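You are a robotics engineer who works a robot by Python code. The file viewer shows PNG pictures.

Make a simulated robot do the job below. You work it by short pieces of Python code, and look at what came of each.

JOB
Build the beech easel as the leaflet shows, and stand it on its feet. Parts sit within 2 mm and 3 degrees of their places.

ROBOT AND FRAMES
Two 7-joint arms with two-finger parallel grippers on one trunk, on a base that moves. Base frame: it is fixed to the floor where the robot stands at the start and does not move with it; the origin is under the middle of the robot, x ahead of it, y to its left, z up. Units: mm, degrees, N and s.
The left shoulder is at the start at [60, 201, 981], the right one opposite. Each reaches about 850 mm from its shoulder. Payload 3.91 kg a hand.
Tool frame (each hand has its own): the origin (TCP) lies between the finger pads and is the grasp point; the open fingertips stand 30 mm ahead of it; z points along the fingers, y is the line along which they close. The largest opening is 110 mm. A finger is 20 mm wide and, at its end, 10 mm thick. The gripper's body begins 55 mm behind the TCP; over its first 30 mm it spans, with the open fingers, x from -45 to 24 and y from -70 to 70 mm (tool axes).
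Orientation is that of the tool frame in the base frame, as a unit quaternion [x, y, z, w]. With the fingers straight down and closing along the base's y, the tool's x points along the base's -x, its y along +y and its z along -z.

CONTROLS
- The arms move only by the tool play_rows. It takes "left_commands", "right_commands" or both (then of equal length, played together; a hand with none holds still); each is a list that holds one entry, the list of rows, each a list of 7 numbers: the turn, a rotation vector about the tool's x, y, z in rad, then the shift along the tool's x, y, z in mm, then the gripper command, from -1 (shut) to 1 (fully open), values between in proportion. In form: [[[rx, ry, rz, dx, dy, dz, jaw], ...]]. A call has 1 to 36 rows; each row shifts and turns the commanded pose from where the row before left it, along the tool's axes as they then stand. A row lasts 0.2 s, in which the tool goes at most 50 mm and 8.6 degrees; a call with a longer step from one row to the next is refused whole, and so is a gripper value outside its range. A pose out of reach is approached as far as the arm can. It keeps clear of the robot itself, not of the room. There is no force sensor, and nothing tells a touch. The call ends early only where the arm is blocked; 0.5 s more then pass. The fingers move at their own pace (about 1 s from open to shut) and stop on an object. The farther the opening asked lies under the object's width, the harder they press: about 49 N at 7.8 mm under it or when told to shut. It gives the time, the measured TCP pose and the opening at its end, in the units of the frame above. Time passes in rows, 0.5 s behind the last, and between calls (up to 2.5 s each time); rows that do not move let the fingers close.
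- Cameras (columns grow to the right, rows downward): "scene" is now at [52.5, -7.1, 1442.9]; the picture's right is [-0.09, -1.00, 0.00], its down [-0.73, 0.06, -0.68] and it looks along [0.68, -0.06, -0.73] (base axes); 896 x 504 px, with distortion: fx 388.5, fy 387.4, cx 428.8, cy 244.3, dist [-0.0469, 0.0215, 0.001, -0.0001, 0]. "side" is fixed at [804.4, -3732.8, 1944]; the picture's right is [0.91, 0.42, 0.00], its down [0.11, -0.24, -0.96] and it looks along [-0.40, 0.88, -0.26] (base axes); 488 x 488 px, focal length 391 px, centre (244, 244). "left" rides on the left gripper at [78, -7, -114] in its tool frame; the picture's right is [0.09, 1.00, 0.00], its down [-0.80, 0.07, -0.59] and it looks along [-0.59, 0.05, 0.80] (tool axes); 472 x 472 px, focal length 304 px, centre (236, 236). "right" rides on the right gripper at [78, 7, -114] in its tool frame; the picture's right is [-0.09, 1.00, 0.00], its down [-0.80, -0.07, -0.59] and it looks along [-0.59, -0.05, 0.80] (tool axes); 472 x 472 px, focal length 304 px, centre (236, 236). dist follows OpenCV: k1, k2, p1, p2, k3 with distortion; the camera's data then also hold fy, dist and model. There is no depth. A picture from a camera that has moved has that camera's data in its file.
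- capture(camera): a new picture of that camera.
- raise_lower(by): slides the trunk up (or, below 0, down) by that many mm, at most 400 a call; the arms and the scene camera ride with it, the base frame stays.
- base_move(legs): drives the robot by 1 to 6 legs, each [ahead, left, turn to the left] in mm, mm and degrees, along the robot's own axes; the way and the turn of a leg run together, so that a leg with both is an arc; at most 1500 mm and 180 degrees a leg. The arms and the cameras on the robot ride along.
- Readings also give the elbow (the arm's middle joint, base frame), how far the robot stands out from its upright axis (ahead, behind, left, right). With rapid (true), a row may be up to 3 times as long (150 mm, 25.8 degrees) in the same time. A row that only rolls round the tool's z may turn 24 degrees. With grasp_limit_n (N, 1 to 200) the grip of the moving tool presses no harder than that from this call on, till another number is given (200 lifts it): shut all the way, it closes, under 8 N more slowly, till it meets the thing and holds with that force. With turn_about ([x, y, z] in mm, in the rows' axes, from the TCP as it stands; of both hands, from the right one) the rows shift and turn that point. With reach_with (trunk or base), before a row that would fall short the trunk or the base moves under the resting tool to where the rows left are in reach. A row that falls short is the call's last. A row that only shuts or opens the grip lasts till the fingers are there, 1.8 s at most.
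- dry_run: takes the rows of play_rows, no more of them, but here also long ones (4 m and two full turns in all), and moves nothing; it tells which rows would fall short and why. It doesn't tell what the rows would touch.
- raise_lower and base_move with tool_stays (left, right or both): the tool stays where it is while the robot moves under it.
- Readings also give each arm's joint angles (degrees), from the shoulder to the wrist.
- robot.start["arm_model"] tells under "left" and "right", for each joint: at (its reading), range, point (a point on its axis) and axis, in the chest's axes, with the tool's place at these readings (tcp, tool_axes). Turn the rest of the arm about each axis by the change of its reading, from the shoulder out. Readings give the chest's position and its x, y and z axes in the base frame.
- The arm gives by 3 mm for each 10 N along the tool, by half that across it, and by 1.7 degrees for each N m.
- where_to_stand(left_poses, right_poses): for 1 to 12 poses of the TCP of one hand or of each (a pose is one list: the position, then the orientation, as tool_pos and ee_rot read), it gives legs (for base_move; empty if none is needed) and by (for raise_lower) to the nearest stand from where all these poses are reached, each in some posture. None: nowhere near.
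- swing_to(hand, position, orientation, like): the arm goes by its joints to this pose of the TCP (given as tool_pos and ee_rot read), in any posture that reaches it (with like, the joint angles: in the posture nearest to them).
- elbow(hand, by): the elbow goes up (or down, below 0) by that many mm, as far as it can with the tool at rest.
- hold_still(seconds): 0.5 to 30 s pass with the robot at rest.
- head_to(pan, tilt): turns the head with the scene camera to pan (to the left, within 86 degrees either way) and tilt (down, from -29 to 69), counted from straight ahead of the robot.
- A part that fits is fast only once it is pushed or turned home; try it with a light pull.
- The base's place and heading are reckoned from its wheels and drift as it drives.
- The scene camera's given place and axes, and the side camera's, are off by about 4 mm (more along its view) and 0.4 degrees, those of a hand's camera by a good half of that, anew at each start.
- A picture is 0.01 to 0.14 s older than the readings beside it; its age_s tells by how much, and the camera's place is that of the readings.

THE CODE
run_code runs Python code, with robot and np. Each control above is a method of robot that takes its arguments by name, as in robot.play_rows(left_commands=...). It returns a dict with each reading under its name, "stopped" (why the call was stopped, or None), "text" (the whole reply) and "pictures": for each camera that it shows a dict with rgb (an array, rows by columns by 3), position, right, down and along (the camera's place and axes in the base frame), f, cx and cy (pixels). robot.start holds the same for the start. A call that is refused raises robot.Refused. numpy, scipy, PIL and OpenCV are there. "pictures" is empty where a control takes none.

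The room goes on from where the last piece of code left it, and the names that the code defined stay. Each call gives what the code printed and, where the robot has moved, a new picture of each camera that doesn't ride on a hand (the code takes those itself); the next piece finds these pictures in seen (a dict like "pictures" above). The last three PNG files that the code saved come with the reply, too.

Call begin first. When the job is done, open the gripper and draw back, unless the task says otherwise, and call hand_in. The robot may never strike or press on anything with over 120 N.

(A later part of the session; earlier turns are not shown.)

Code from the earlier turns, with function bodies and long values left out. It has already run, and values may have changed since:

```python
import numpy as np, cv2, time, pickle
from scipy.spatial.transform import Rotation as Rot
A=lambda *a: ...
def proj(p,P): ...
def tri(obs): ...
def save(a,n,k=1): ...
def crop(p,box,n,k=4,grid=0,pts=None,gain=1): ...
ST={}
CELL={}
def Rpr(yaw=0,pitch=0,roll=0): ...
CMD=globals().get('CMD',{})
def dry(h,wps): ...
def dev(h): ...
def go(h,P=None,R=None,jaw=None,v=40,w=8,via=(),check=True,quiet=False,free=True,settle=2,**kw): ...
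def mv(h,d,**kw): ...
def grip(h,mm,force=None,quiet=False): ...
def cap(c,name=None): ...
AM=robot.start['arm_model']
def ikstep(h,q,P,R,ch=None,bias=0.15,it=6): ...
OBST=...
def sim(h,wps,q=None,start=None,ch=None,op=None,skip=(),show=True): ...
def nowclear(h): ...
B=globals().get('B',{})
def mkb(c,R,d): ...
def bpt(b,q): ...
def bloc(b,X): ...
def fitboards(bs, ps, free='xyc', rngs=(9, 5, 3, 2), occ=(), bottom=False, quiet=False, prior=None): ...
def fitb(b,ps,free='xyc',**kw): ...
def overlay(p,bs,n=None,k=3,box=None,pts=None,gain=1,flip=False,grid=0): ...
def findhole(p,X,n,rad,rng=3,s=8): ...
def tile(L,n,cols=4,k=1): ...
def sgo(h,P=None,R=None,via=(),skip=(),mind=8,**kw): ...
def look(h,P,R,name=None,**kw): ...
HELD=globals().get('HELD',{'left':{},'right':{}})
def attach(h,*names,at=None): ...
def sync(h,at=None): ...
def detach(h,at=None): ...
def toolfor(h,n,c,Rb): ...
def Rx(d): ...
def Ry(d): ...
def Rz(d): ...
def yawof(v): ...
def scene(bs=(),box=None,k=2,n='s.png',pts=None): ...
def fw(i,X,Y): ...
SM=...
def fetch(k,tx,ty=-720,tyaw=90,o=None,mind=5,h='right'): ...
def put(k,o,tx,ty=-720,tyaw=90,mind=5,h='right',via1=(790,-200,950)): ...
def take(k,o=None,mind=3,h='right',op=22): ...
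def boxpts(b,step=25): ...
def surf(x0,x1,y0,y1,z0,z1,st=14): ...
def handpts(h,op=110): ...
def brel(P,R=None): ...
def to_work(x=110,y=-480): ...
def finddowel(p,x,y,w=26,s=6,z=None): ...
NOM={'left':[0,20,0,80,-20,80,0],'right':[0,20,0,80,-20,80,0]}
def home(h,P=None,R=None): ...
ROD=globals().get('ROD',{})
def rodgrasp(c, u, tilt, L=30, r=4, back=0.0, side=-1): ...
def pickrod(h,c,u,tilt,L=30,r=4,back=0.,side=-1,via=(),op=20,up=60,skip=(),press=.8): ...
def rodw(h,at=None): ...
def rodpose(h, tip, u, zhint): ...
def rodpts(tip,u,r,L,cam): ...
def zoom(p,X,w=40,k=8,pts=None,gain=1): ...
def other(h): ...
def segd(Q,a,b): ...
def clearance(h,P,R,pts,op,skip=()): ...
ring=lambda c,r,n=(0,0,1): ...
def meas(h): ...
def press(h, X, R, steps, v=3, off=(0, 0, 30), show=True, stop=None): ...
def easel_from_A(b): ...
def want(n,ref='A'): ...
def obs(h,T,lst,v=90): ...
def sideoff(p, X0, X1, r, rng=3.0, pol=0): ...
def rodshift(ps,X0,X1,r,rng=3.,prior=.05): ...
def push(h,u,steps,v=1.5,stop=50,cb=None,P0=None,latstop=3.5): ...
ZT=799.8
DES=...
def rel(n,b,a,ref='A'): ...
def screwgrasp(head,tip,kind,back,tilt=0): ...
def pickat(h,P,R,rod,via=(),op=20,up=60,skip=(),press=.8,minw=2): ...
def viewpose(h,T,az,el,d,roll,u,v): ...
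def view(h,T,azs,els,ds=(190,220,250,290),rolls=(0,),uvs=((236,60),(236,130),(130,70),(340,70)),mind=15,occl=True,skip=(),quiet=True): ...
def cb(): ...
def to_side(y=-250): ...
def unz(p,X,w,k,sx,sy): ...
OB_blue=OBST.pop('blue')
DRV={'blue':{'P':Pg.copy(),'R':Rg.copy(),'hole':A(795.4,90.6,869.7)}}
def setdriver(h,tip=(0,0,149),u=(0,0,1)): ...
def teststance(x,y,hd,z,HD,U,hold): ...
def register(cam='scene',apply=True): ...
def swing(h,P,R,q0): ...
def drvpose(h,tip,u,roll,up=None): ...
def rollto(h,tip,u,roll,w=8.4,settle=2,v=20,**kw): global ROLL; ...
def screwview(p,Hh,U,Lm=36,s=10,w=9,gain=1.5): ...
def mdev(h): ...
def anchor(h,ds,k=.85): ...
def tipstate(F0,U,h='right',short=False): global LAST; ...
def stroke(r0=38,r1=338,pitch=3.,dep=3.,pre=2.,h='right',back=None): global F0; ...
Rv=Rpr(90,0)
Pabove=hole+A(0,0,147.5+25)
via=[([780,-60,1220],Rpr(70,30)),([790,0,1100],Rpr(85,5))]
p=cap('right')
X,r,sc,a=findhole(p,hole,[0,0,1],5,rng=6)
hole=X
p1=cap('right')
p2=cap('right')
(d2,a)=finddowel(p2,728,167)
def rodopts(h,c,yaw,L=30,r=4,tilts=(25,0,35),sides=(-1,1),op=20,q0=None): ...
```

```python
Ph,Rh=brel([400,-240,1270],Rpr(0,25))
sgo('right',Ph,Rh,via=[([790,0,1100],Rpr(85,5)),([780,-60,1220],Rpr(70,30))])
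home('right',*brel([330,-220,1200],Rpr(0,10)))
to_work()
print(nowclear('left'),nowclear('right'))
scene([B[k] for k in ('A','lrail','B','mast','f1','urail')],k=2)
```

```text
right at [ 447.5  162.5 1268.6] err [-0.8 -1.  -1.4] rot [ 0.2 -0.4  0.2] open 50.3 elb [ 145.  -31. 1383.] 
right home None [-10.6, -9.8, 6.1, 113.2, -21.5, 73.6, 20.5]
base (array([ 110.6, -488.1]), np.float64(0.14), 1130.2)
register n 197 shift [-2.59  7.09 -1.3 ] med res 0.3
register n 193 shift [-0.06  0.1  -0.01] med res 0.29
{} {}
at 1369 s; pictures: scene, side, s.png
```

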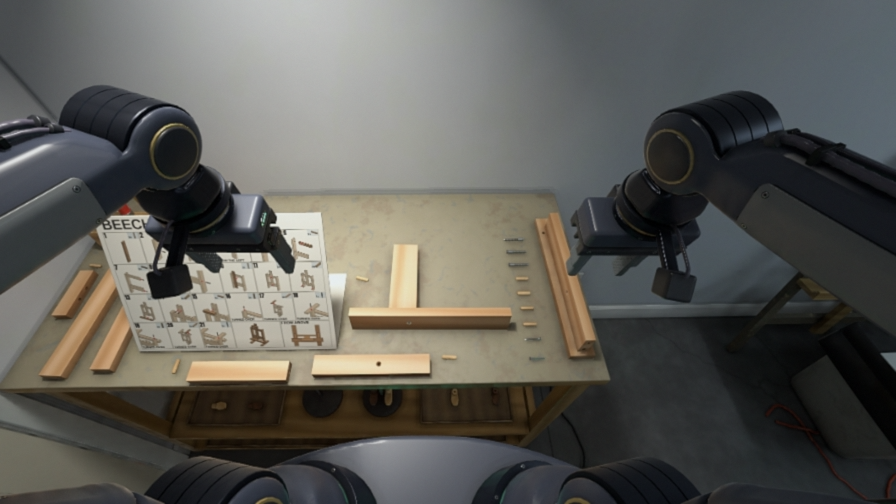

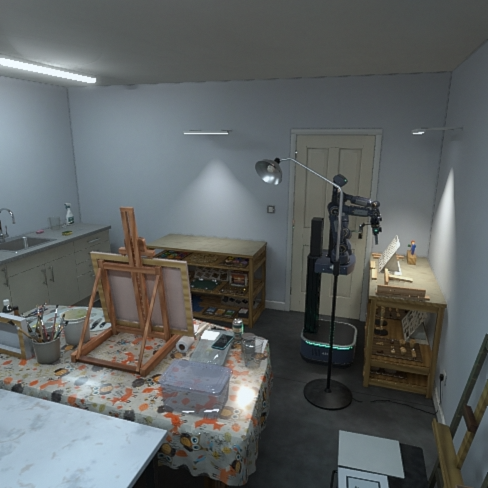

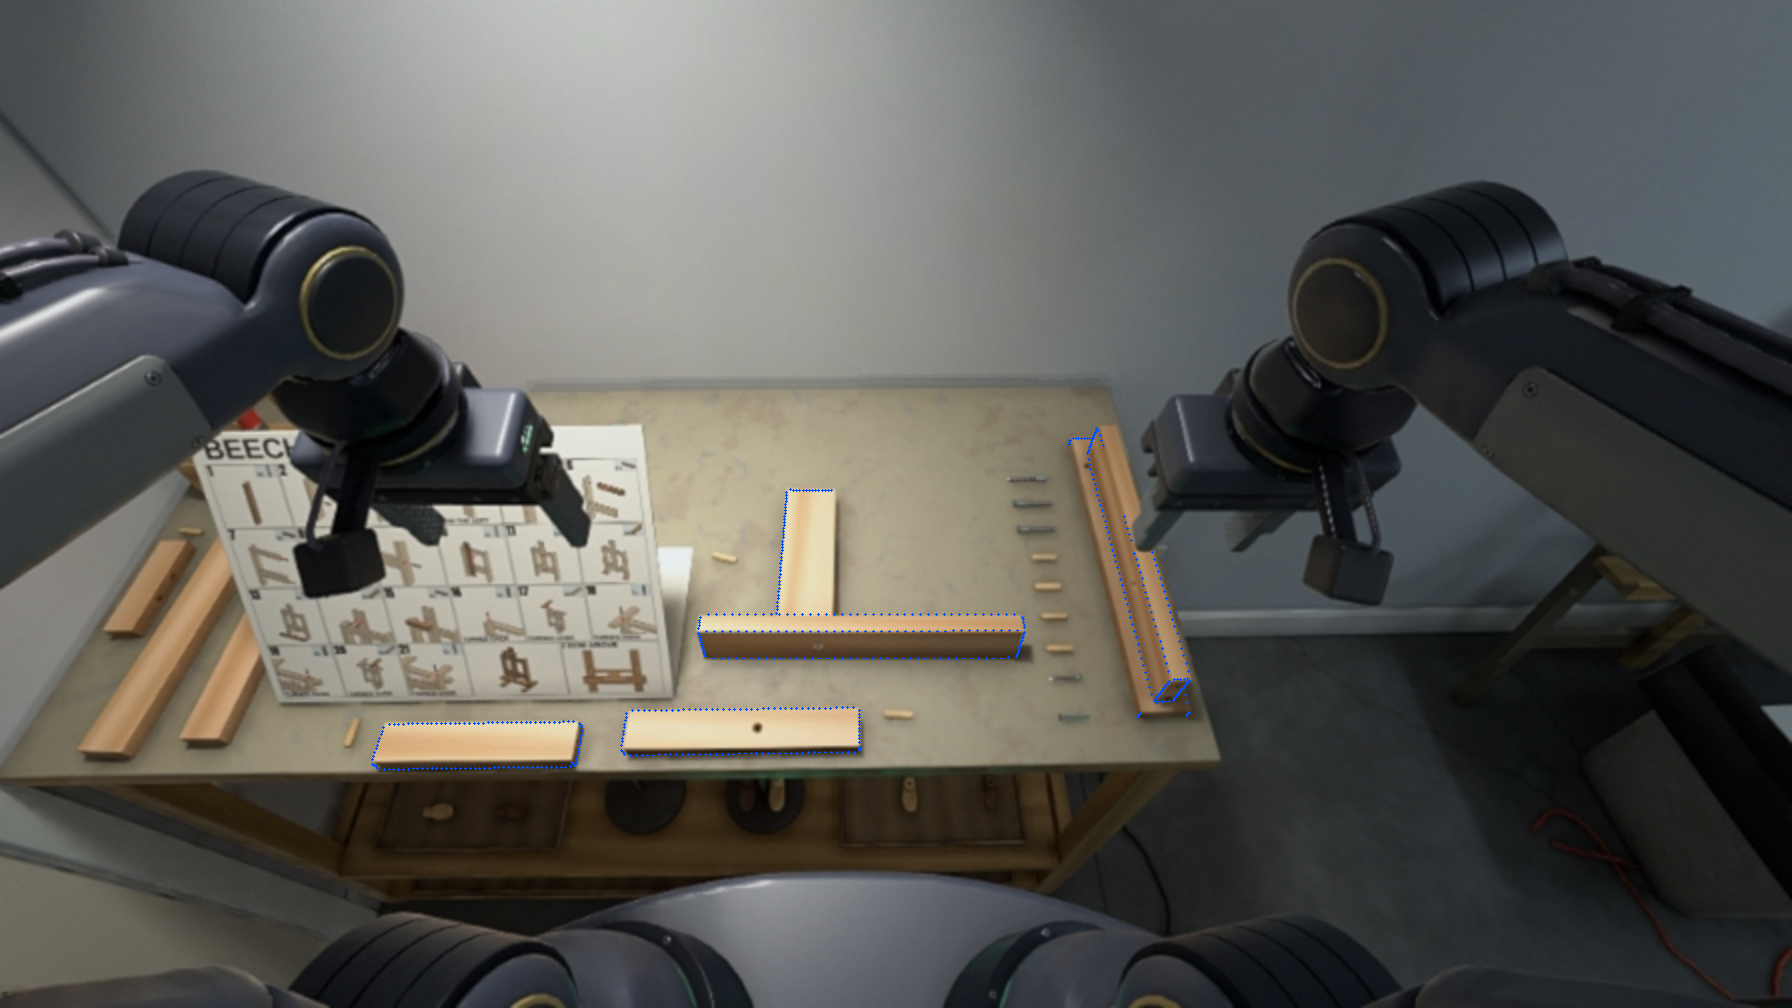

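```python
p1=look('left',[600,-440,1000],Rpr(0,0),via=[([480,-400,1150],Rpr(0,5))],jaw=85)
p2=look('left',[680,-440,960],Rpr(0,-15))
nb=fitboards([B['A'],B['lrail']],[p1,p2],'xyc',rngs=(9,5,3,2))
tile([overlay(p1,nb,k=2),overlay(p2,nb,k=2)],'a.png',2)
tile([cv2.resize(CELL[k],(420,420)) for k in (5,6,7,8,9,10)],'c.png',3)
```

```text
fit xyc [ 0.4  -0.84  0.  ] n 283 inl 0.95 c [ 545.9 -500.4  828.8] d [339.4  56.   20. ] ax [-0.019 -1.    -0.001]
at 1373 s; pictures: scene, side, a.png, c.png
```

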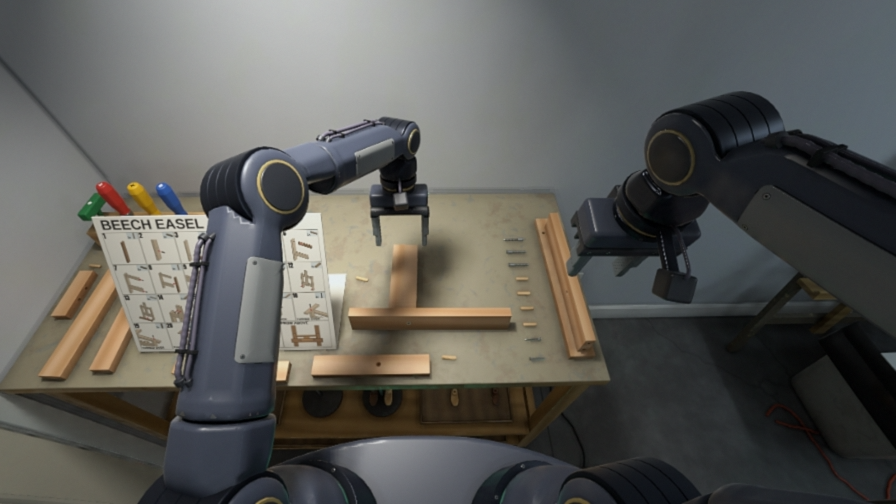

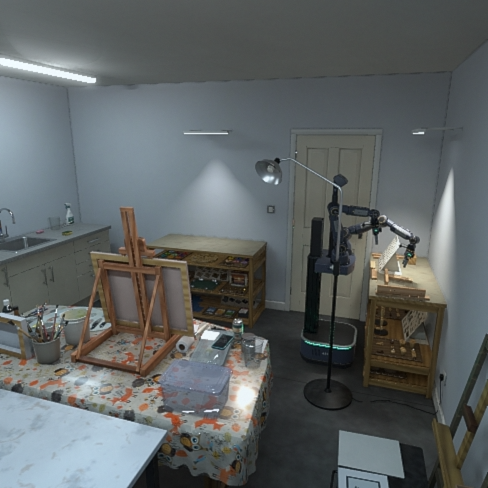

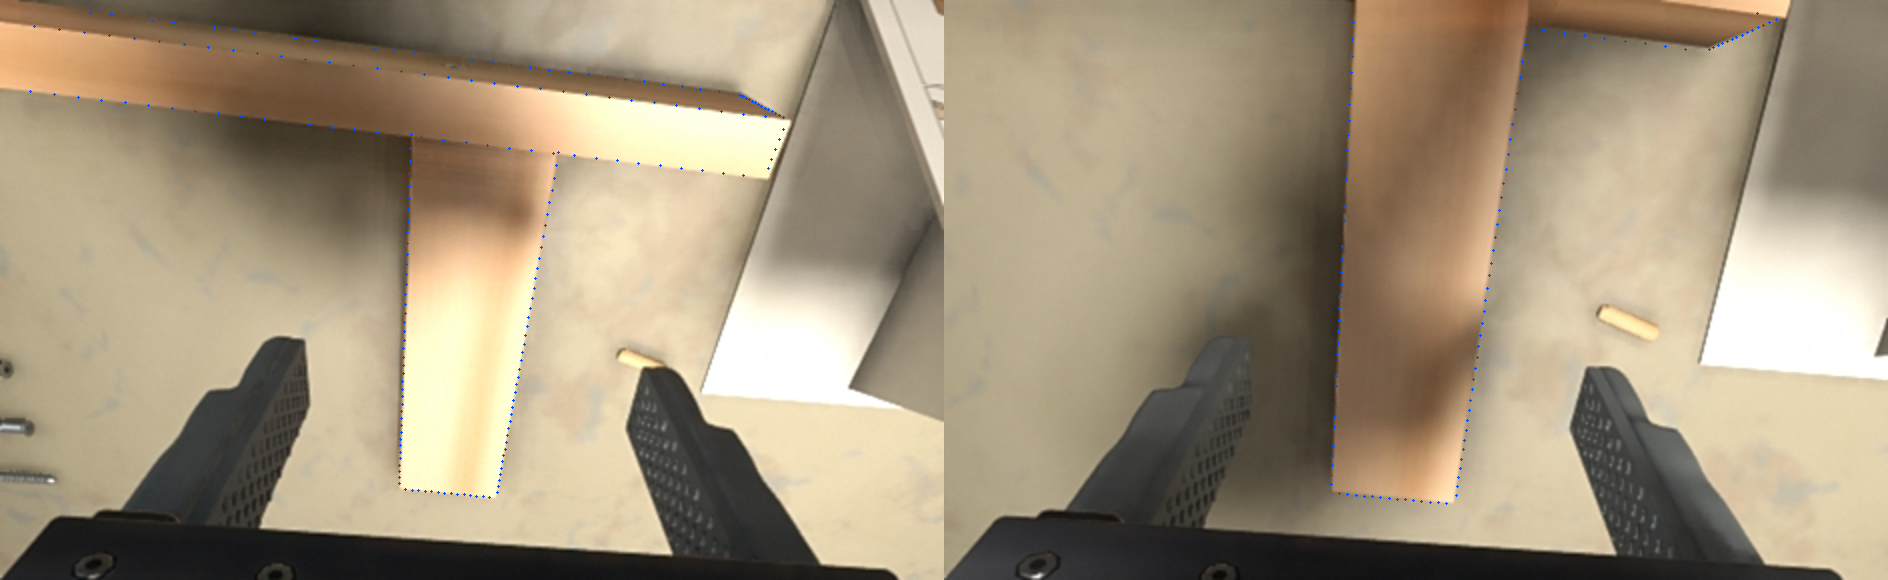

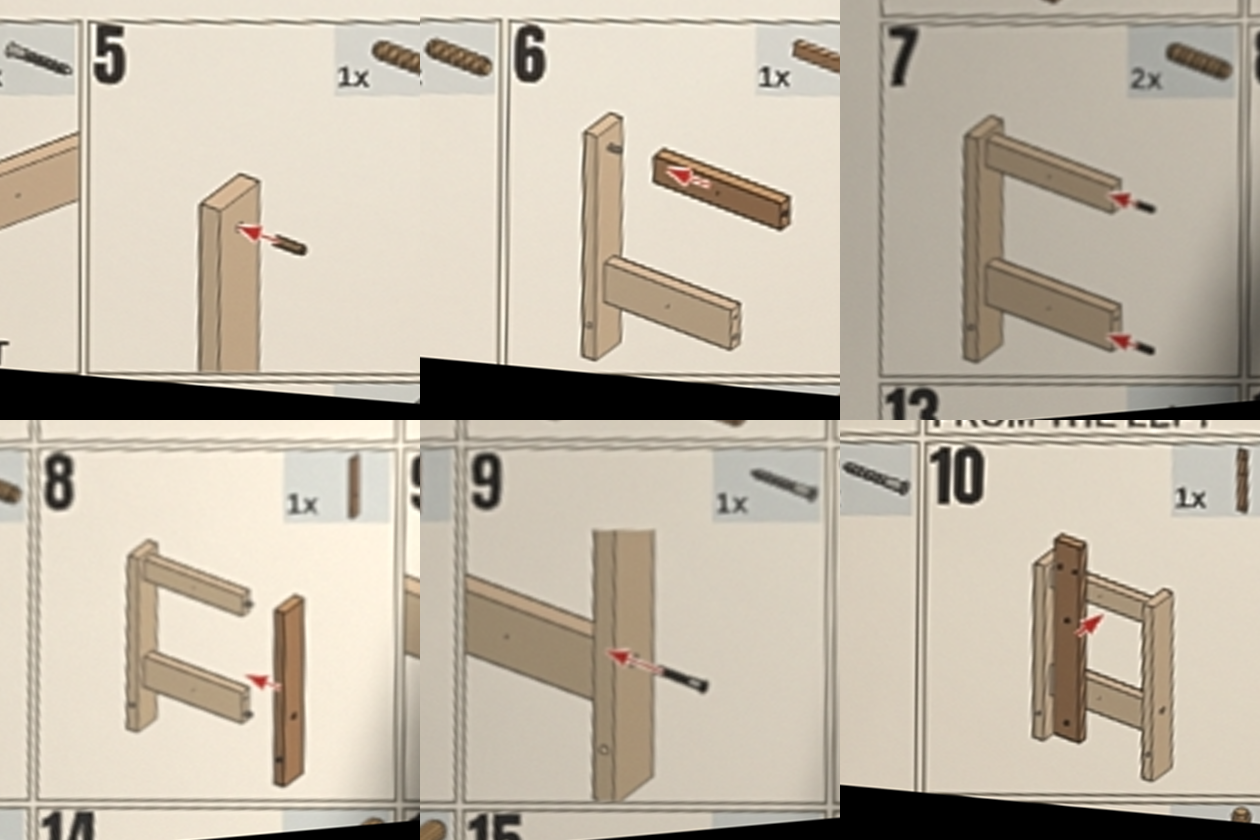

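```python
B['A'],B['lrail']=nb
# make the pair exactly square
RA=B['A']['R']; print('rail in A',bloc(B['A'],B['lrail']['c']).round(2),(RA.T@B['lrail']['R']).round(3)); print(DES)
b=B['lrail']; c=bpt(b,[26,0,0]); yaw=yawof(-b['R'][:,0]); Rg=Rpr(yaw,-25)
Pg=c-Rg[:,2]*14; print(Pg)
sgo('left',Pg-Rg[:,2]*60,Rg,jaw=80)
sgo('left',Pg,Rg,v=15,skip=['table'],mind=4)
grip('left',0); attach('left','A','lrail'); print(nowclear('left'))
```

```text
rail in A [ -61.51   -0.81 -107.24] [[-0.002  1.     0.006]
 [ 0.023 -0.006  1.   ]
 [ 1.     0.002 -0.023]]
{'A': {'c': array([-10. ,   0. , 169.7]), 'R': array([[ 0.,  0., -1.],
       [ 0.,  1.,  0.],
       [ 1., -0.,  0.]]), 'd': array([339.4,  56. ,  20. ])}, 'lrail': {'c': array([ 99.35,   0.  , 109.7 ]), 'R': array([[-1.,  0.,  0.],
       [ 0., -0.,  1.],
       [ 0.,  1.,  0.]]), 'd': array([198.7,  59.5,  19. ])}}
[ 634.049 -440.541  835.759]
left at [ 659.4 -441.   890.6] err [-0.   0.   0.5] rot [ 0.1 -0.1  0.3] open 80.2 elb [ 499. -305. 1213.] 
left at [ 634.  -440.6  835.4] err [-0.  -0.1 -0.4] rot [-0.2 -0.1  0.3] open 80.2 elb [ 503. -295. 1196.] 
left opening 59.5 dev [0.2 1.4 1. ] [ 0.   0.1 -0.1]
{'leaflet': (32, 'held'), 'table': (1, 'held'), 'f1': (63, 'held')}
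at 1377 s; pictures: scene, side
```

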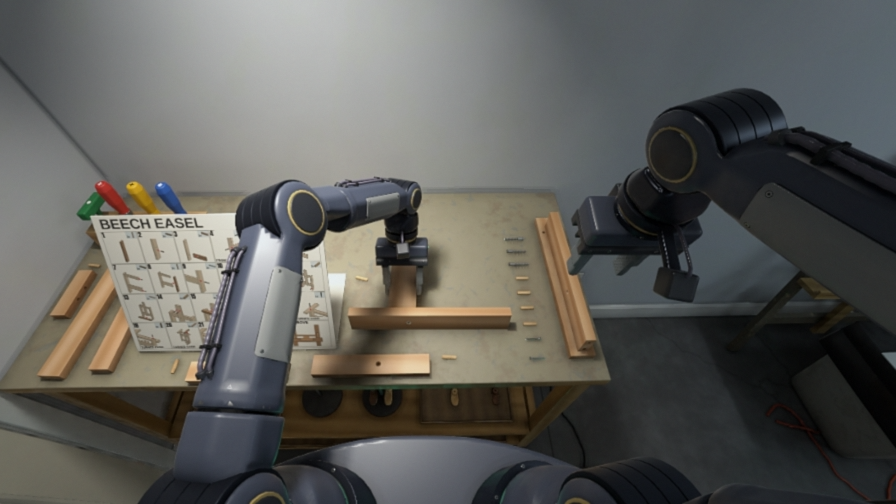

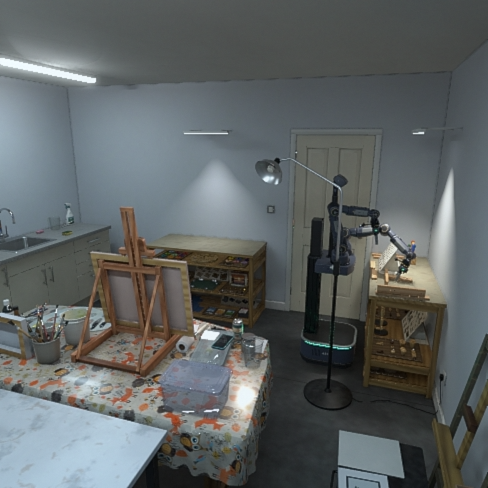

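```python
RAf=np.array([[0,-1,0],[-1,0,0],[0,0,-1]],float).T; print(np.linalg.det(RAf))
Pf,Rf=toolfor('left','lrail',A(600,-445,ZT+20+99.3),np.array([[0,0,-1],[0,-1,0],[-1,0,0]],float).T)
P0,R0=CMD['left']; print(Pf,Rf.round(2))
Rm=Rot.from_rotvec(Rot.from_matrix(Rf@R0.T).as_rotvec()/2).as_matrix()@R0
via=[(P0+[0,0,15],R0),(A(628,-443,905),Rm)]
sim('left',via+[(Pf+[0,0,15],Rf)])
go('left',Pf+[0,0,15],Rf,via=via,v=15,w=5); sync('left')
p=view('right',A(600,-520,850),azs=(70,90,50),els=(30,40),ds=(330,380),skip=('A','lrail'))
nb=fitboards([B['A'],B['lrail']],[p,cap('left')],'xyzabc',rngs=(12,7,4,2)); overlay(p,nb,'a.png',3)
```

```text
1.0
[ 586.879 -445.017  897.89 ] [[-0.34  0.01  0.94]
 [ 0.    1.   -0.01]
 [-0.94 -0.   -0.34]]
left ikerr 0.0 q [-84. 105. -54. 123.  29. -40.  59.] elb [ 201. -614. 1159.] {'leaflet': (32, 'held'), 'table': (4, 'held'), 'f1': (34, 'hand'), 'ohand': (42, 'upper'), 'oarm': (-41, 'upper')}
left at [ 588.7 -444.3  913. ] err [1.9 0.7 0.1] rot [0.1 0.  0. ] open 59.5 elb [ 258. -593. 1220.] 
view right d 330 az 70 el 30 roll 0 (236, 60) {'oarm': (14, 'upper')}
fit xyzabc [ 0.62 -0.26 -1.62  0.19  0.33 -0.14] n 247 inl 0.86 c [ 602.3 -506.8  825.4] d [339.4  56.   20. ] ax [-0.009 -1.    -0.002]
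at 1386 s; pictures: scene, side, a.png
```

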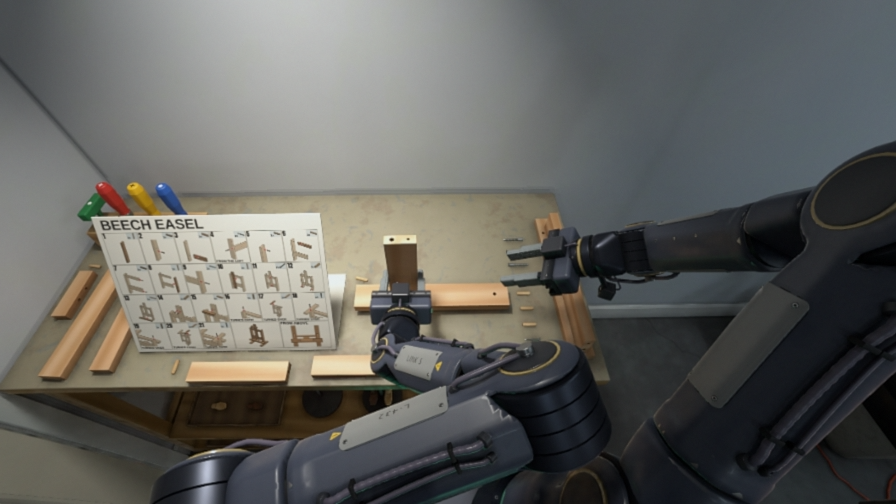

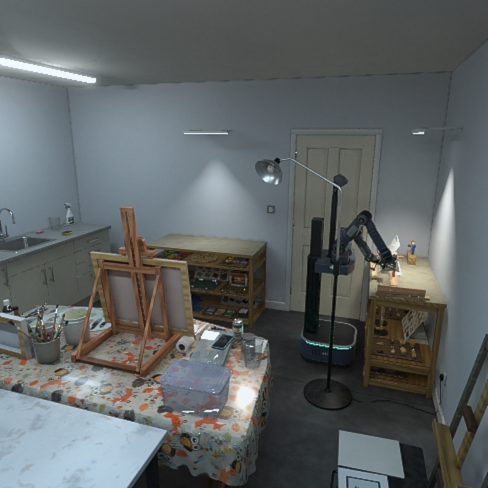

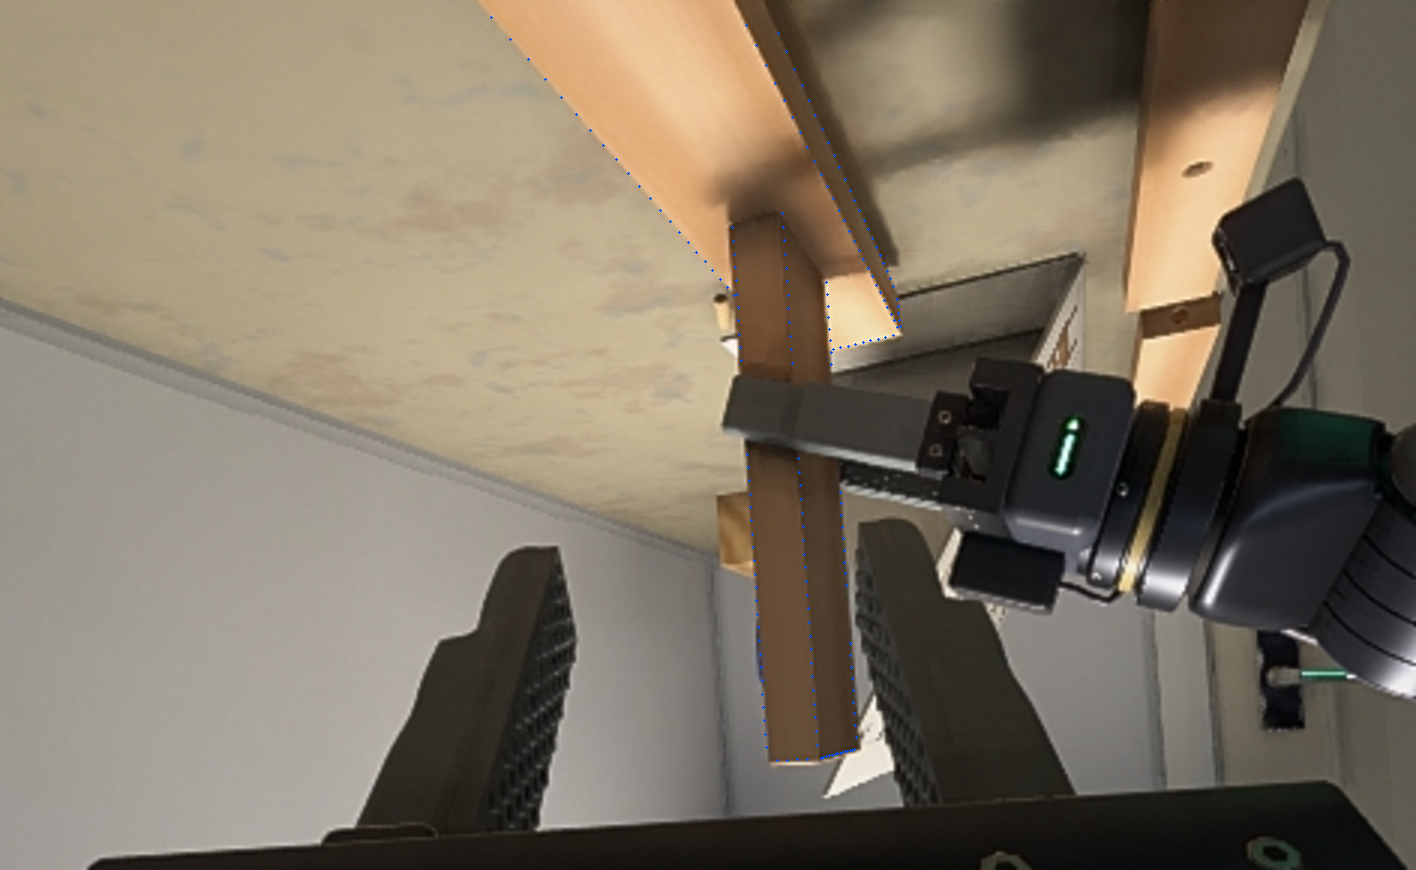

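```python
B['A'],B['lrail']=nb; attach('left','A','lrail')
mv('left',[0,0,-13],v=6,free=False); mv('left',[0,0,-3],v=1.5,free=False)
grip('left',85); detach('left')
P,R=CMD['left']; go('left',P-R[:,2]*55+[0,0,10],R,v=15)
go('left',CMD['left'][0]+[0,0,150],Rpr(-10,45),v=30); print(nowclear('left'),ST['left_joint angles'])
home('left',*brel([330,220,1200],Rpr(0,10)))
```

```text
left at [ 587.9 -443.8  900.4] err [0.6 1.  0.5] rot [0.1 0.2 0. ] open 59.5 elb [ 260. -595. 1207.] 
left at [ 587.5 -444.6  899.2] err [0.2 0.3 2.3] rot [ 0.2  0.2 -0.2] open 59.5 elb [ 260. -596. 1206.] 
left opening 84.4 dev [0.9 1.2 0.3] [ 0.2  0.3 -0.1]
left at [ 536.3 -443.2  925.7] err [0.8 1.3 0.2] rot [ 0.2  0.3 -0.1] open 84.4 elb [ 219. -595. 1237.] 
left at [ 536.7 -444.7 1075.8] err [ 1.  -0.5  0.2] rot [0.1 0.1 0. ] open 84.4 elb [ 187. -385. 1454.] 
{'lrail': (48, 'hand')} [-86.0, 38.9, -62.3, 130.1, 2.4, -3.0, 20.7]
left home None [-11.8, -9.9, 5.7, 113.2, -21.8, 73.9, 21.6]
at 1397 s; pictures: scene, side
```

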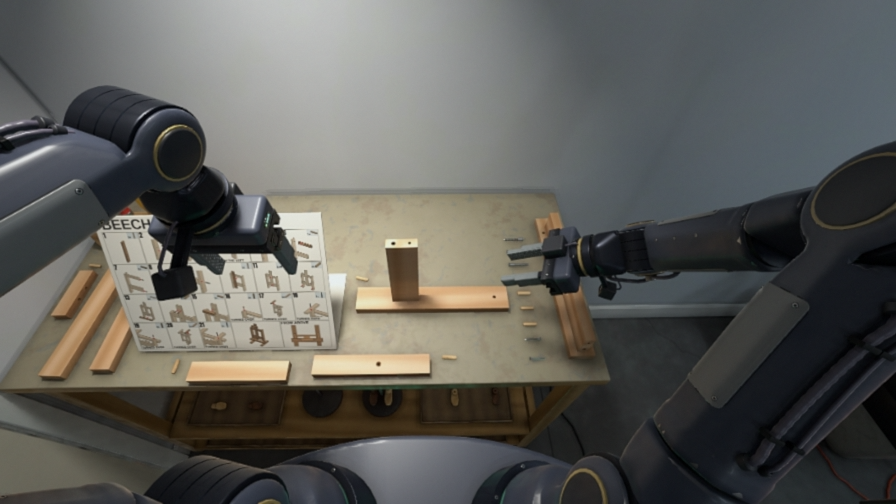

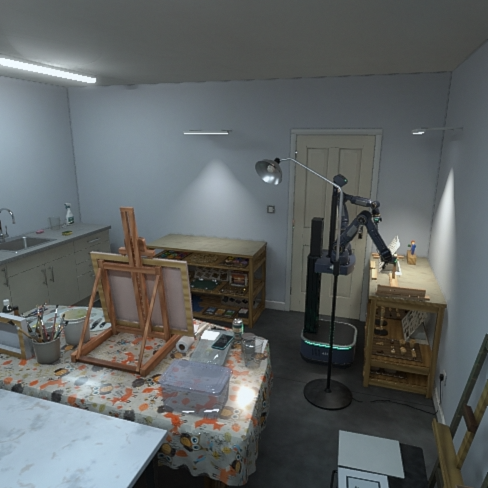

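```python
p0=cap('right')
sgo('right',[560,-700,1000],Rpr(20,10),via=[(CMD['right'][0]+[0,-30,60],None)],jaw=40)
p1=look('right',[640,-640,900],Rpr(0,0)); p2=look('right',[600,-680,900],Rpr(60,0))
A0=mkb([B['A']['c'][0],B['A']['c'][1],ZT+10],Rz(yawof(B['A']['R'][:,0])+90)@RAf,B['A']['d'])
A1=fitb(A0,[p0,p1,p2],'xyc',occ=[B['lrail']]); B['A']=A1
L=[];Hs=[]
for p in(p1,p2):
    X,r,sc,a=findhole(p,bpt(A1,[139.7,0,-10]),[0,0,1],3.8); print(X,r,sc,bloc(A1,X)); L.append(a); Hs.append(X)
print(tri([(p,*proj(p,X)[0]) for p,X in zip((p1,p2),Hs)]))
H5=np.mean(Hs,0)
p3=look('right',[500,-560,920],Rpr(0,0),via=[([560,-660,930],Rpr(30,0))])
d10,a=finddowel(p3,469.7,-536); print(d10); L.append(a)
tile([overlay(p1,[A1],k=2),overlay(p2,[A1],k=2)],'a.png',2); tile(L,'b.png',3,2)
```

```text
right at [ 559.9 -700.5  998.9] err [-0.1 -0.5 -1.1] rot [ 0.1  0.2 -0.1] open 40.7 elb [ 321. -689. 1433.] 
fit xyc [ 0.56  2.29 -0.18] n 132 inl 0.94 c [ 602.9 -504.5  809.8] d [339.4  56.   20. ] ax [-0.012 -1.     0.   ]
[ 601.471 -644.332  819.8  ] 3.6 0.4064465077009813 [139.822  -0.251 -10.   ]
[ 601.096 -644.582  819.8  ] 3.4 0.4450206495583318 [140.076   0.121 -10.   ]
(array([ 601.38 , -644.345,  819.358]), [0.33, 0.25])
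(np.float64(467.37), np.float64(-536.17), np.float64(87.0))
at 1407 s; pictures: scene, side, a.png, b.png
```

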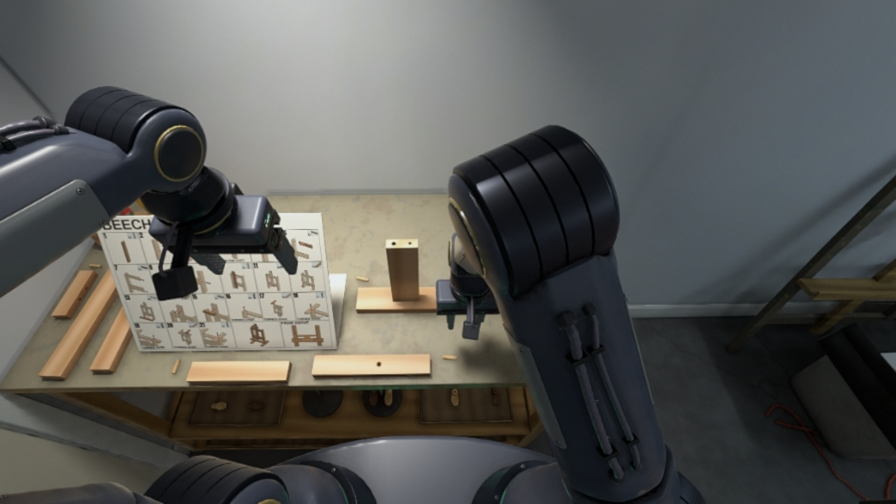

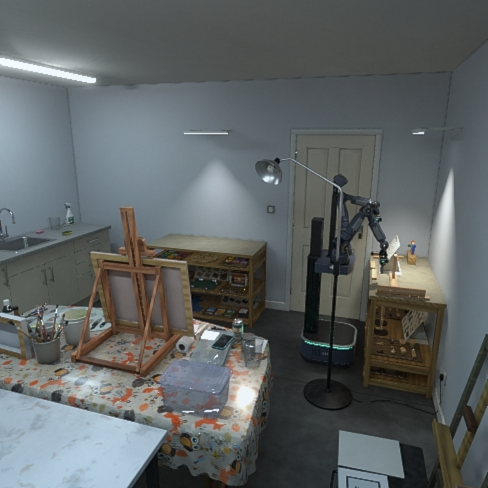

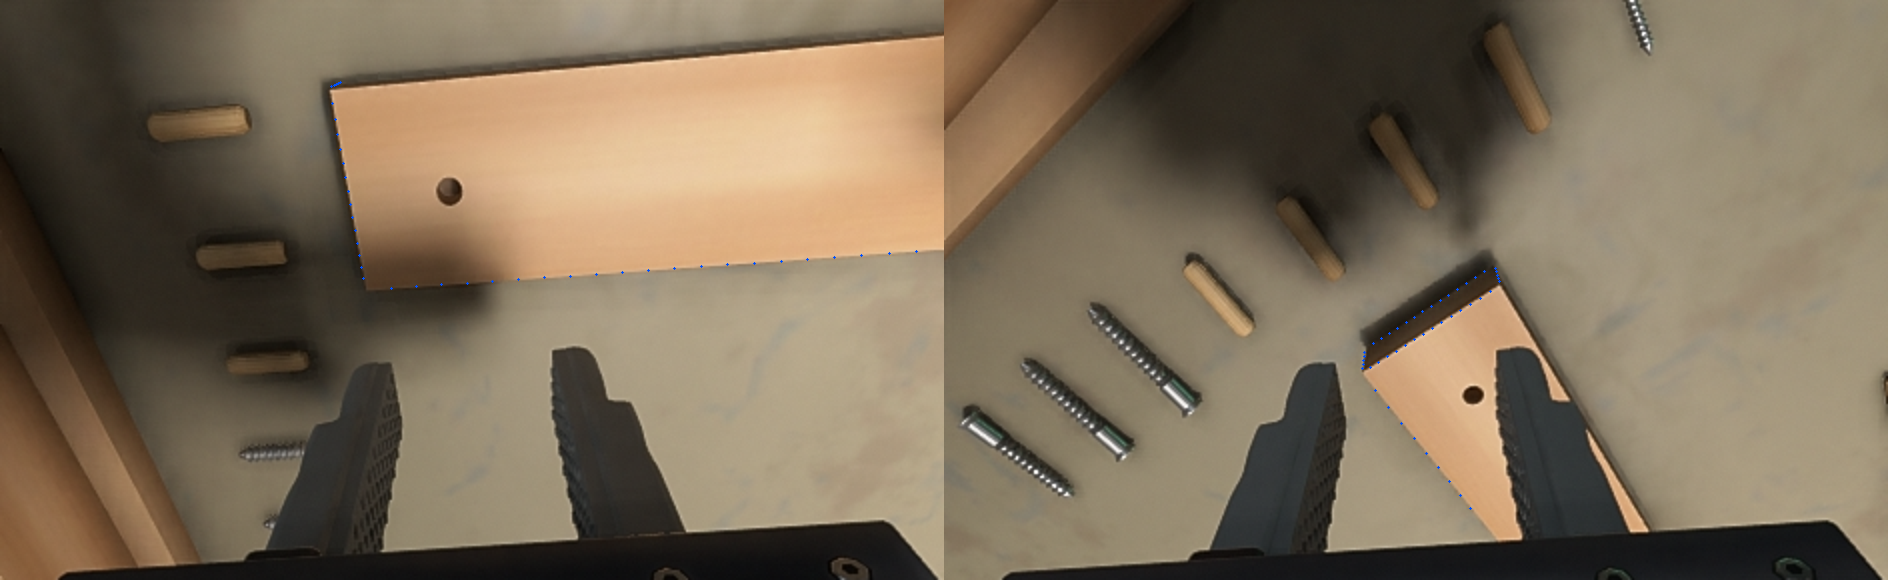

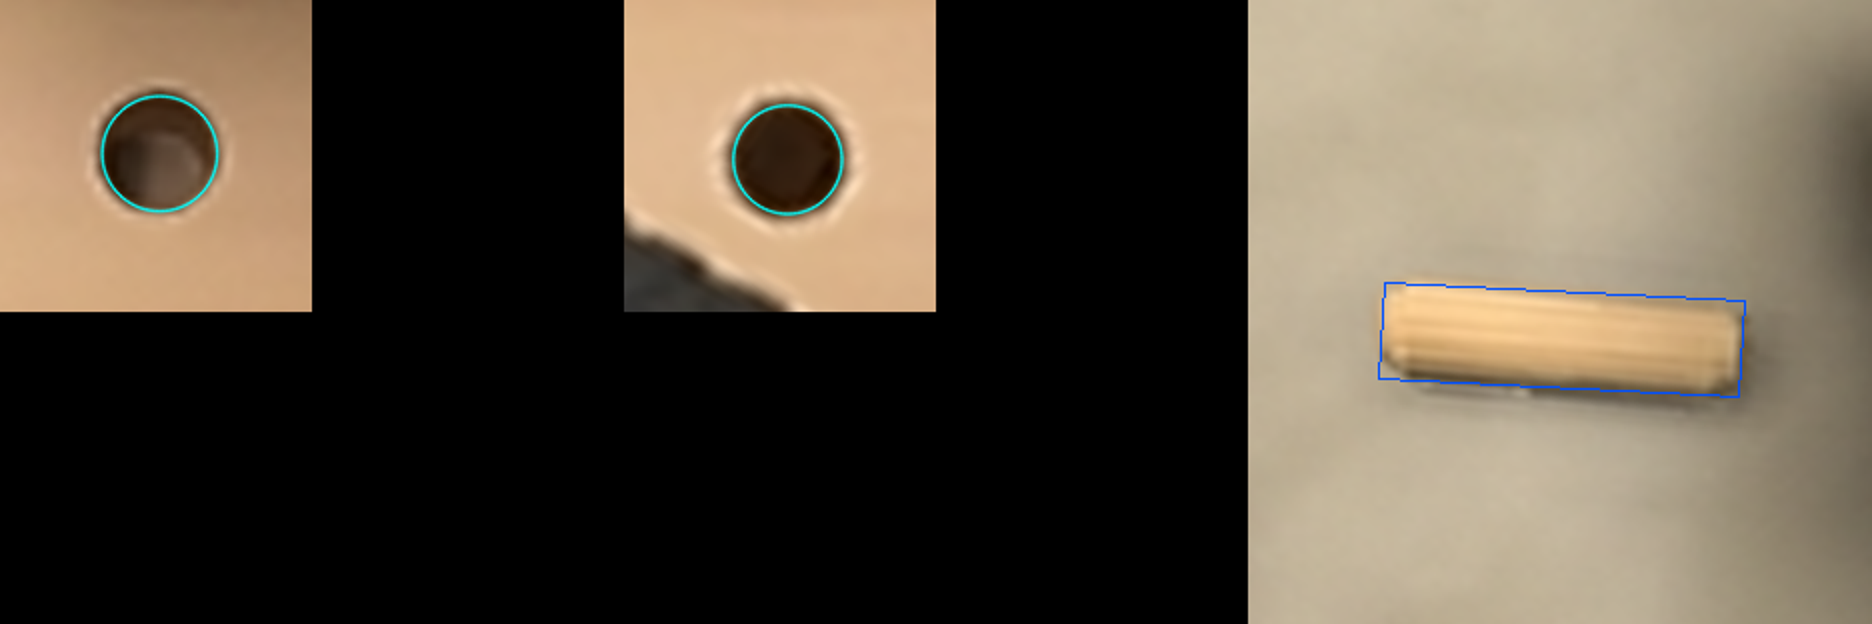

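```python
def setframe(A1):
    B['A']=A1
    for n in BUILT:
        if n!='A': B[n]=want(n)
BUILT=['A','lrail']; print(want('lrail'),B['lrail']['c']); setframe(A1)
def rank(h,cands,op=None,skip=(),q0=None,n=8):
    out=[]
    for tag,P,R in cands:
        q,e,pts=ikstep(h,NOM[h] if q0 is None else q0,P,R,it=60)
        cl=clearance(h,P,R,pts,ST[h+'_opening'] if op is None else op,skip=skip); ks=sorted(cl,key=lambda k:cl[k][0])[:3]
        out.append((tag,round(float(e),1),{k:(round(float(cl[k][0])),cl[k][1]) for k in ks},q.round().astype(int).tolist(),pts[3].round().astype(int).tolist()))
    for o in out: print(h,*o)
for h in('right','left'):
    _,_,ROD[h]=rodgrasp(A(d10[0],d10[1],ZT+4),A(0,1,0),25)
    rank(h,[(y,*rodpose(h,H5-[0,0,8],[0,0,-1],Rz(y)@A(1,0,0))) for y in ((0,20,35,50,70,90) if h=='right' else (-20,-40,-60))],op=20,skip=['ohand','oarm'])
for o in rodopts('right',d10,d10[2],tilts=(25,),sides=(-1,)): print(o)
for o in rodopts('left',d10,d10[2],tilts=(25,),sides=(-1,)): print(o)
```

```text
{'c': array([ 603.61 , -444.521,  919.15 ]), 'R': array([[ 0.   , -0.012, -1.   ],
       [ 0.   , -1.   ,  0.012],
       [-1.   ,  0.   ,  0.   ]]), 'd': array([198.7,  59.5,  19. ])} [ 601.812 -445.464  916.711]
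right 0 32.6 {'A': (4, 'hand'), 'table': (24, 'hand'), 'mast': (73, 'hand')} [-24, 82, -28, 125, -164, 81, 13] [471, -574, 1224]
right 20 0.0 {'A': (4, 'hand'), 'table': (24, 'hand'), 'B': (40, 'hand')} [24, 67, 1, 123, 149, 67, -29] [444, -850, 1211]
right 35 0.0 {'A': (4, 'hand'), 'B': (11, 'hand'), 'table': (24, 'hand')} [30, 63, 2, 117, 125, 53, -21] [420, -879, 1223]
right 50 0.0 {'B': (-8, 'hand'), 'A': (4, 'hand'), 'mast': (23, 'hand')} [32, 62, 2, 108, 97, 47, -3] [410, -889, 1228]
right 70 0.0 {'B': (-9, 'hand'), 'A': (4, 'hand'), 'mast': (23, 'hand')} [31, 63, 1, 93, 63, 53, 21] [418, -882, 1221]
right 90 0.0 {'B': (-3, 'hand'), 'A': (4, 'hand'), 'table': (24, 'hand')} [27, 68, 0, 76, 42, 68, 34] [440, -861, 1199]
left -20 0.0 {'oarm': (-10, 'fore'), 'A': (4, 'hand'), 'table': (24, 'hand')} [-35, 86, 6, 99, 29, -68, 154] [446, -455, 1218]
left -40 0.0 {'A': (4, 'hand'), 'table': (24, 'hand'), 'oarm': (34, 'fore')} [-22, 82, 6, 103, -1, -59, 153] [481, -386, 1216]
left -60 0.0 {'A': (4, 'hand'), 'lrail': (13, 'hand'), 'table': (24, 'hand')} [5, 84, 24, 100, -30, -34, 137] [509, -244, 1157]
(37, 'f1', 'hand', np.float64(0.0), np.float64(87.0), 25, -1, [6.0, 56.0, 8.0, 121.0, -30.0, 3.0, -61.0])
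(15, 'f1', 'hand', np.float64(0.0), np.float64(267.0), 25, -1, [-47.0, 72.0, -17.0, 101.0, -28.0, 41.0, 156.0])
(-7, 'ohand', 'hand', np.float64(0.0), np.float64(267.0), 25, -1, [-11.0, 63.0, 8.0, 114.0, -36.0, 3.0, -40.0])
(-54, 'oarm', 'upper', np.float64(0.0), np.float64(87.0), 25, -1, [-54.0, 79.0, -12.0, 85.0, -22.0, 53.0, 155.0])
at 1407 s; pictures: none, as the robot has not moved
```

```python
print(AM['right']['range'],AM['right']['point'],AM['right']['tcp'])
u=Rz(d10[2])@A(1,0,0)
P,R,_=rodgrasp(A(d10[0],d10[1],ZT+4),u,25)
via=[([480,-600,930],Rpr(45,12))]
sim('right',via+[(P+[0,0,60],R),(P,R)],op=20)
pickrod('right',A(d10[0],d10[1],ZT+4),u,25,via=via)
print(ST['right_joint angles'])
p=cap('right'); t,uu=rodw('right',p['right_pose']); save(zoom(p,t,50,6,pts=rodpts(t,uu,4,30,p)),'a.png')
for y in (20,30):
    Pi,Ri=rodpose('right',H5+[0,0,10],[0,0,-1],Rz(y)@A(1,0,0))
    sim('right',[([520,-640,980],Rpr(60,35)),(Pi+[0,0,110],Ri),(Pi,Ri)])
```

```text
[[-129.0, 129.0], [-84.0, 118.0], [-147.0, 147.0], [2.0, 152.0], [-164.0, 164.0], [-115.0, 115.0], [-172.0, 172.0]] [[58.8, -146.1, -150.9], [58.6, -201.2, 0.3], [69.5, -234.9, 95.4], [95.0, -313.3, 317.2], [189.1, -280.2, 317.1], [389.3, -209.9, 316.9], [389.5, -209.9, 246.9]] [389.8, -209.9, 111.9]
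right ikerr 0.0 q [  6.  56.   7. 121. -17.   3. -73.] elb [ 441. -776. 1298.] {'table': (0, 'hand'), 'f1': (37, 'hand')}
pick dev [-0.8 -0.7  0.6] width 6.2 6.2
[3.2, 45.2, 9.3, 124.3, -9.4, 10.1, -75.9]
right ikerr 0.0 q [ -18.   78.  -39.  125.  -21.  -86. -167.] elb [ 479. -616. 1234.] {'table': (42, 'hand'), 'A': (22, 'hand'), 'mast': (53, 'hand'), 'B': (41, 'hand')}
right ikerr 0.0 q [ -11.   74.  -40.  121.  -37.  -85. -172.] elb [ 483. -660. 1241.] {'table': (42, 'hand'), 'A': (22, 'hand'), 'mast': (45, 'hand'), 'B': (20, 'hand')}
at 1415 s; pictures: scene, side, a.png
```

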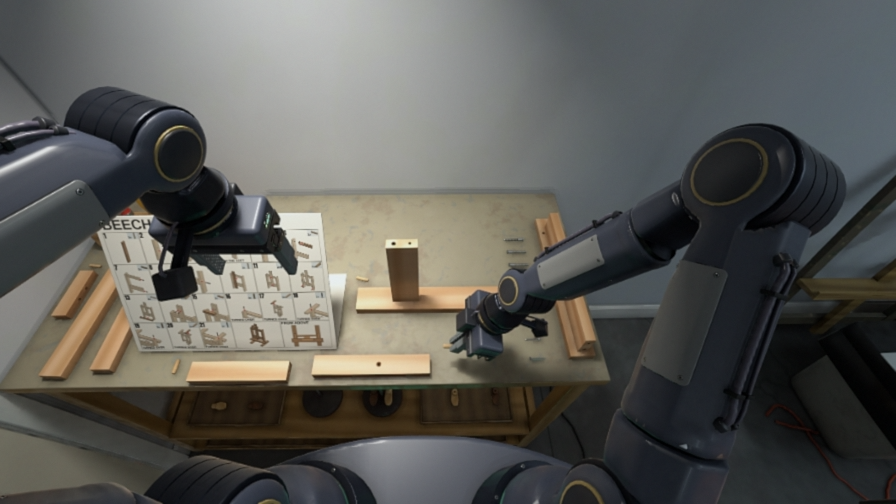

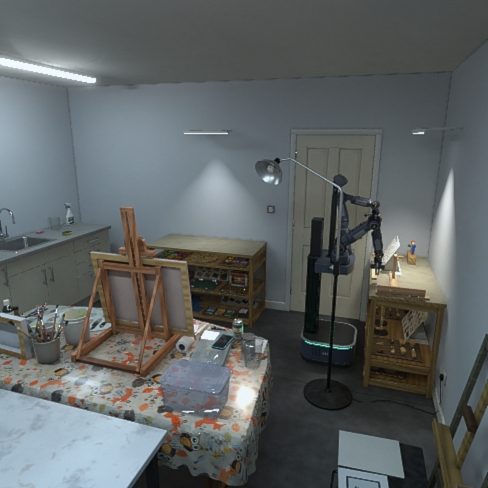

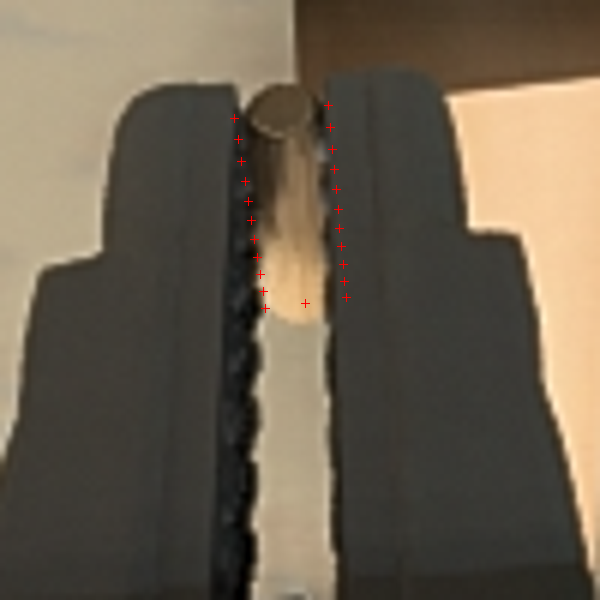

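```python
Pi,Ri=rodpose('right',H5+[0,0,10],[0,0,-1],Rz(12)@A(1,0,0))
wps=[([540,-650,990],Rpr(60,35)),(Pi+[0,0,110],Ri),(Pi,Ri)]
sim('right',wps); print(dry('right',wps)['text'][:300])
sgo('right',Pi,Ri,via=wps[:2],v=30); print(ST['right_joint angles'])
pr=cap('right')
pl=view('left',H5+[0,0,12],azs=(-110,-100,-120,-130,-60),els=(30,40,50),ds=(220,250,290,330))
t,uu=rodw('right',pr['right_pose'])
tile([zoom(pr,t,40,7,pts=np.array([t,H5]),gain=1.3),zoom(pl,H5+[0,0,12],40,7,pts=np.vstack([rodpts(t,uu,4,30,pl),H5]),gain=1.3)],'a.png',2)
```

```text
right ikerr 0.0 q [ -23.   79.  -37.  127.   -8.  -84. -165.] elb [ 472. -588. 1234.] {'table': (42, 'hand'), 'A': (22, 'hand')}
every row is in reach
right at [ 574.6 -650.2  863.1] err [ 0.2 -0.  -0.3] rot [ 0.1 -0.1 -0. ] open 6.2 elb [ 434. -487. 1188.] 
[-37.3, 92.8, -49.6, 126.9, -0.6, -86.0, -143.2]
view left d 220 az -120 el 30 roll 0 (236, 60) {'lrail': (17, 'hand')}
at 1427 s; pictures: scene, side, a.png
```

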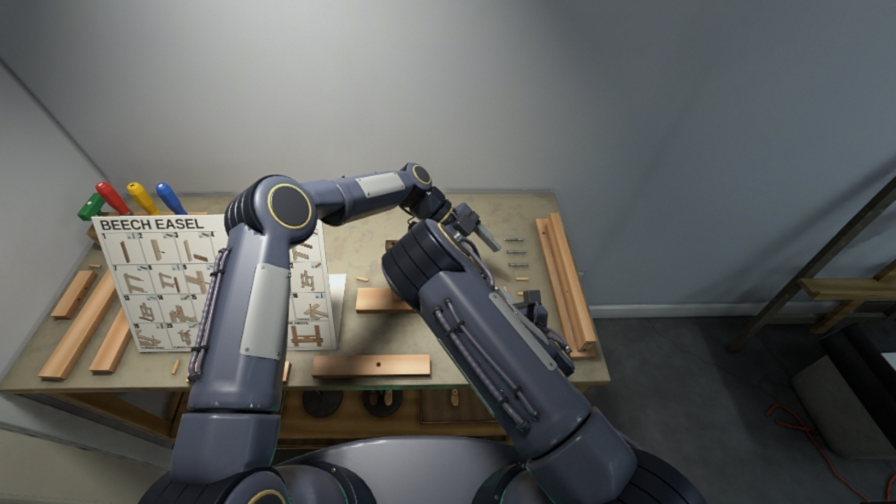

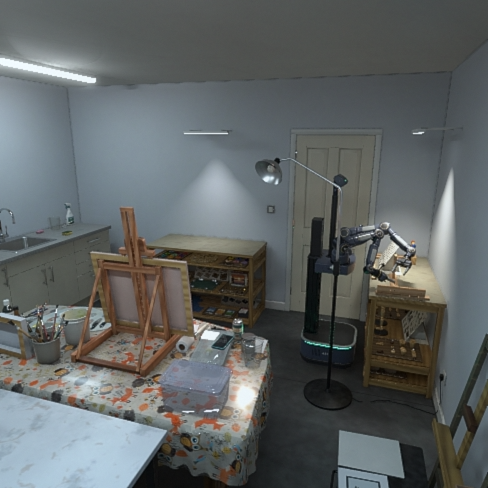

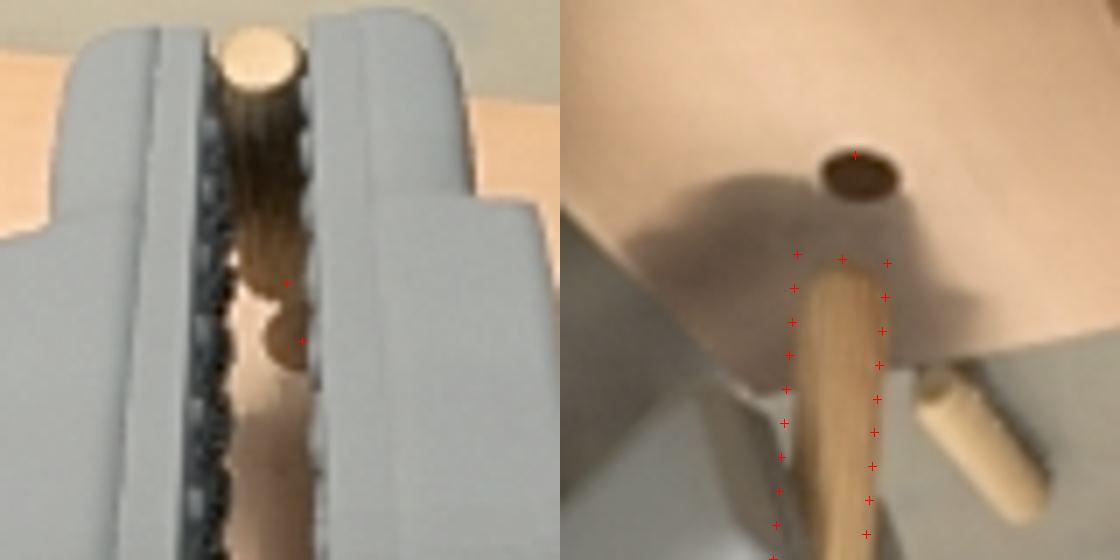

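```python
anchor('right',[mdev('right')],.5)
Pi,Ri=rodpose('right',H5,[0,0,-1],Rz(12)@A(1,0,0))
go('right',Pi+[0,0,3],Ri,v=3,quiet=True)
rec=push('right',[0,0,-1],[0,2,4,7,10,13],P0=Pi,stop=32)
pl=cap('left'); save(zoom(pl,H5+[0,0,12],40,7,gain=1.3),'a.png')
```

```text
cmd 0.0 went -1.4 F~9 lat [ 0.2 -0.2  0. ] rot [ 0.1  0.1 -0. ] 6.2
cmd 2.0 went 1.1 F~6 lat [0.2 0.8 0. ] rot [0.1 0.1 0. ] 6.2
cmd 4.0 went 1.9 F~12 lat [-0.3  0.2  0. ] rot [ 0.  -0.1  0. ] 6.2
cmd 7.0 went 3.9 F~20 lat [ 0.9 -0.3  0. ] rot [ 0.1 -0.3 -0. ] 6.2
cmd 10.0 went 6.2 F~22 lat [-0.5 -0.2  0. ] rot [ 0.1 -0.6  0. ] 6.2
cmd 13.0 went 8.2 F~28 lat [-0.5 -0.2  0. ] rot [ 0.1 -1.   0. ] 6.2
at 1433 s; pictures: scene, side, a.png
```

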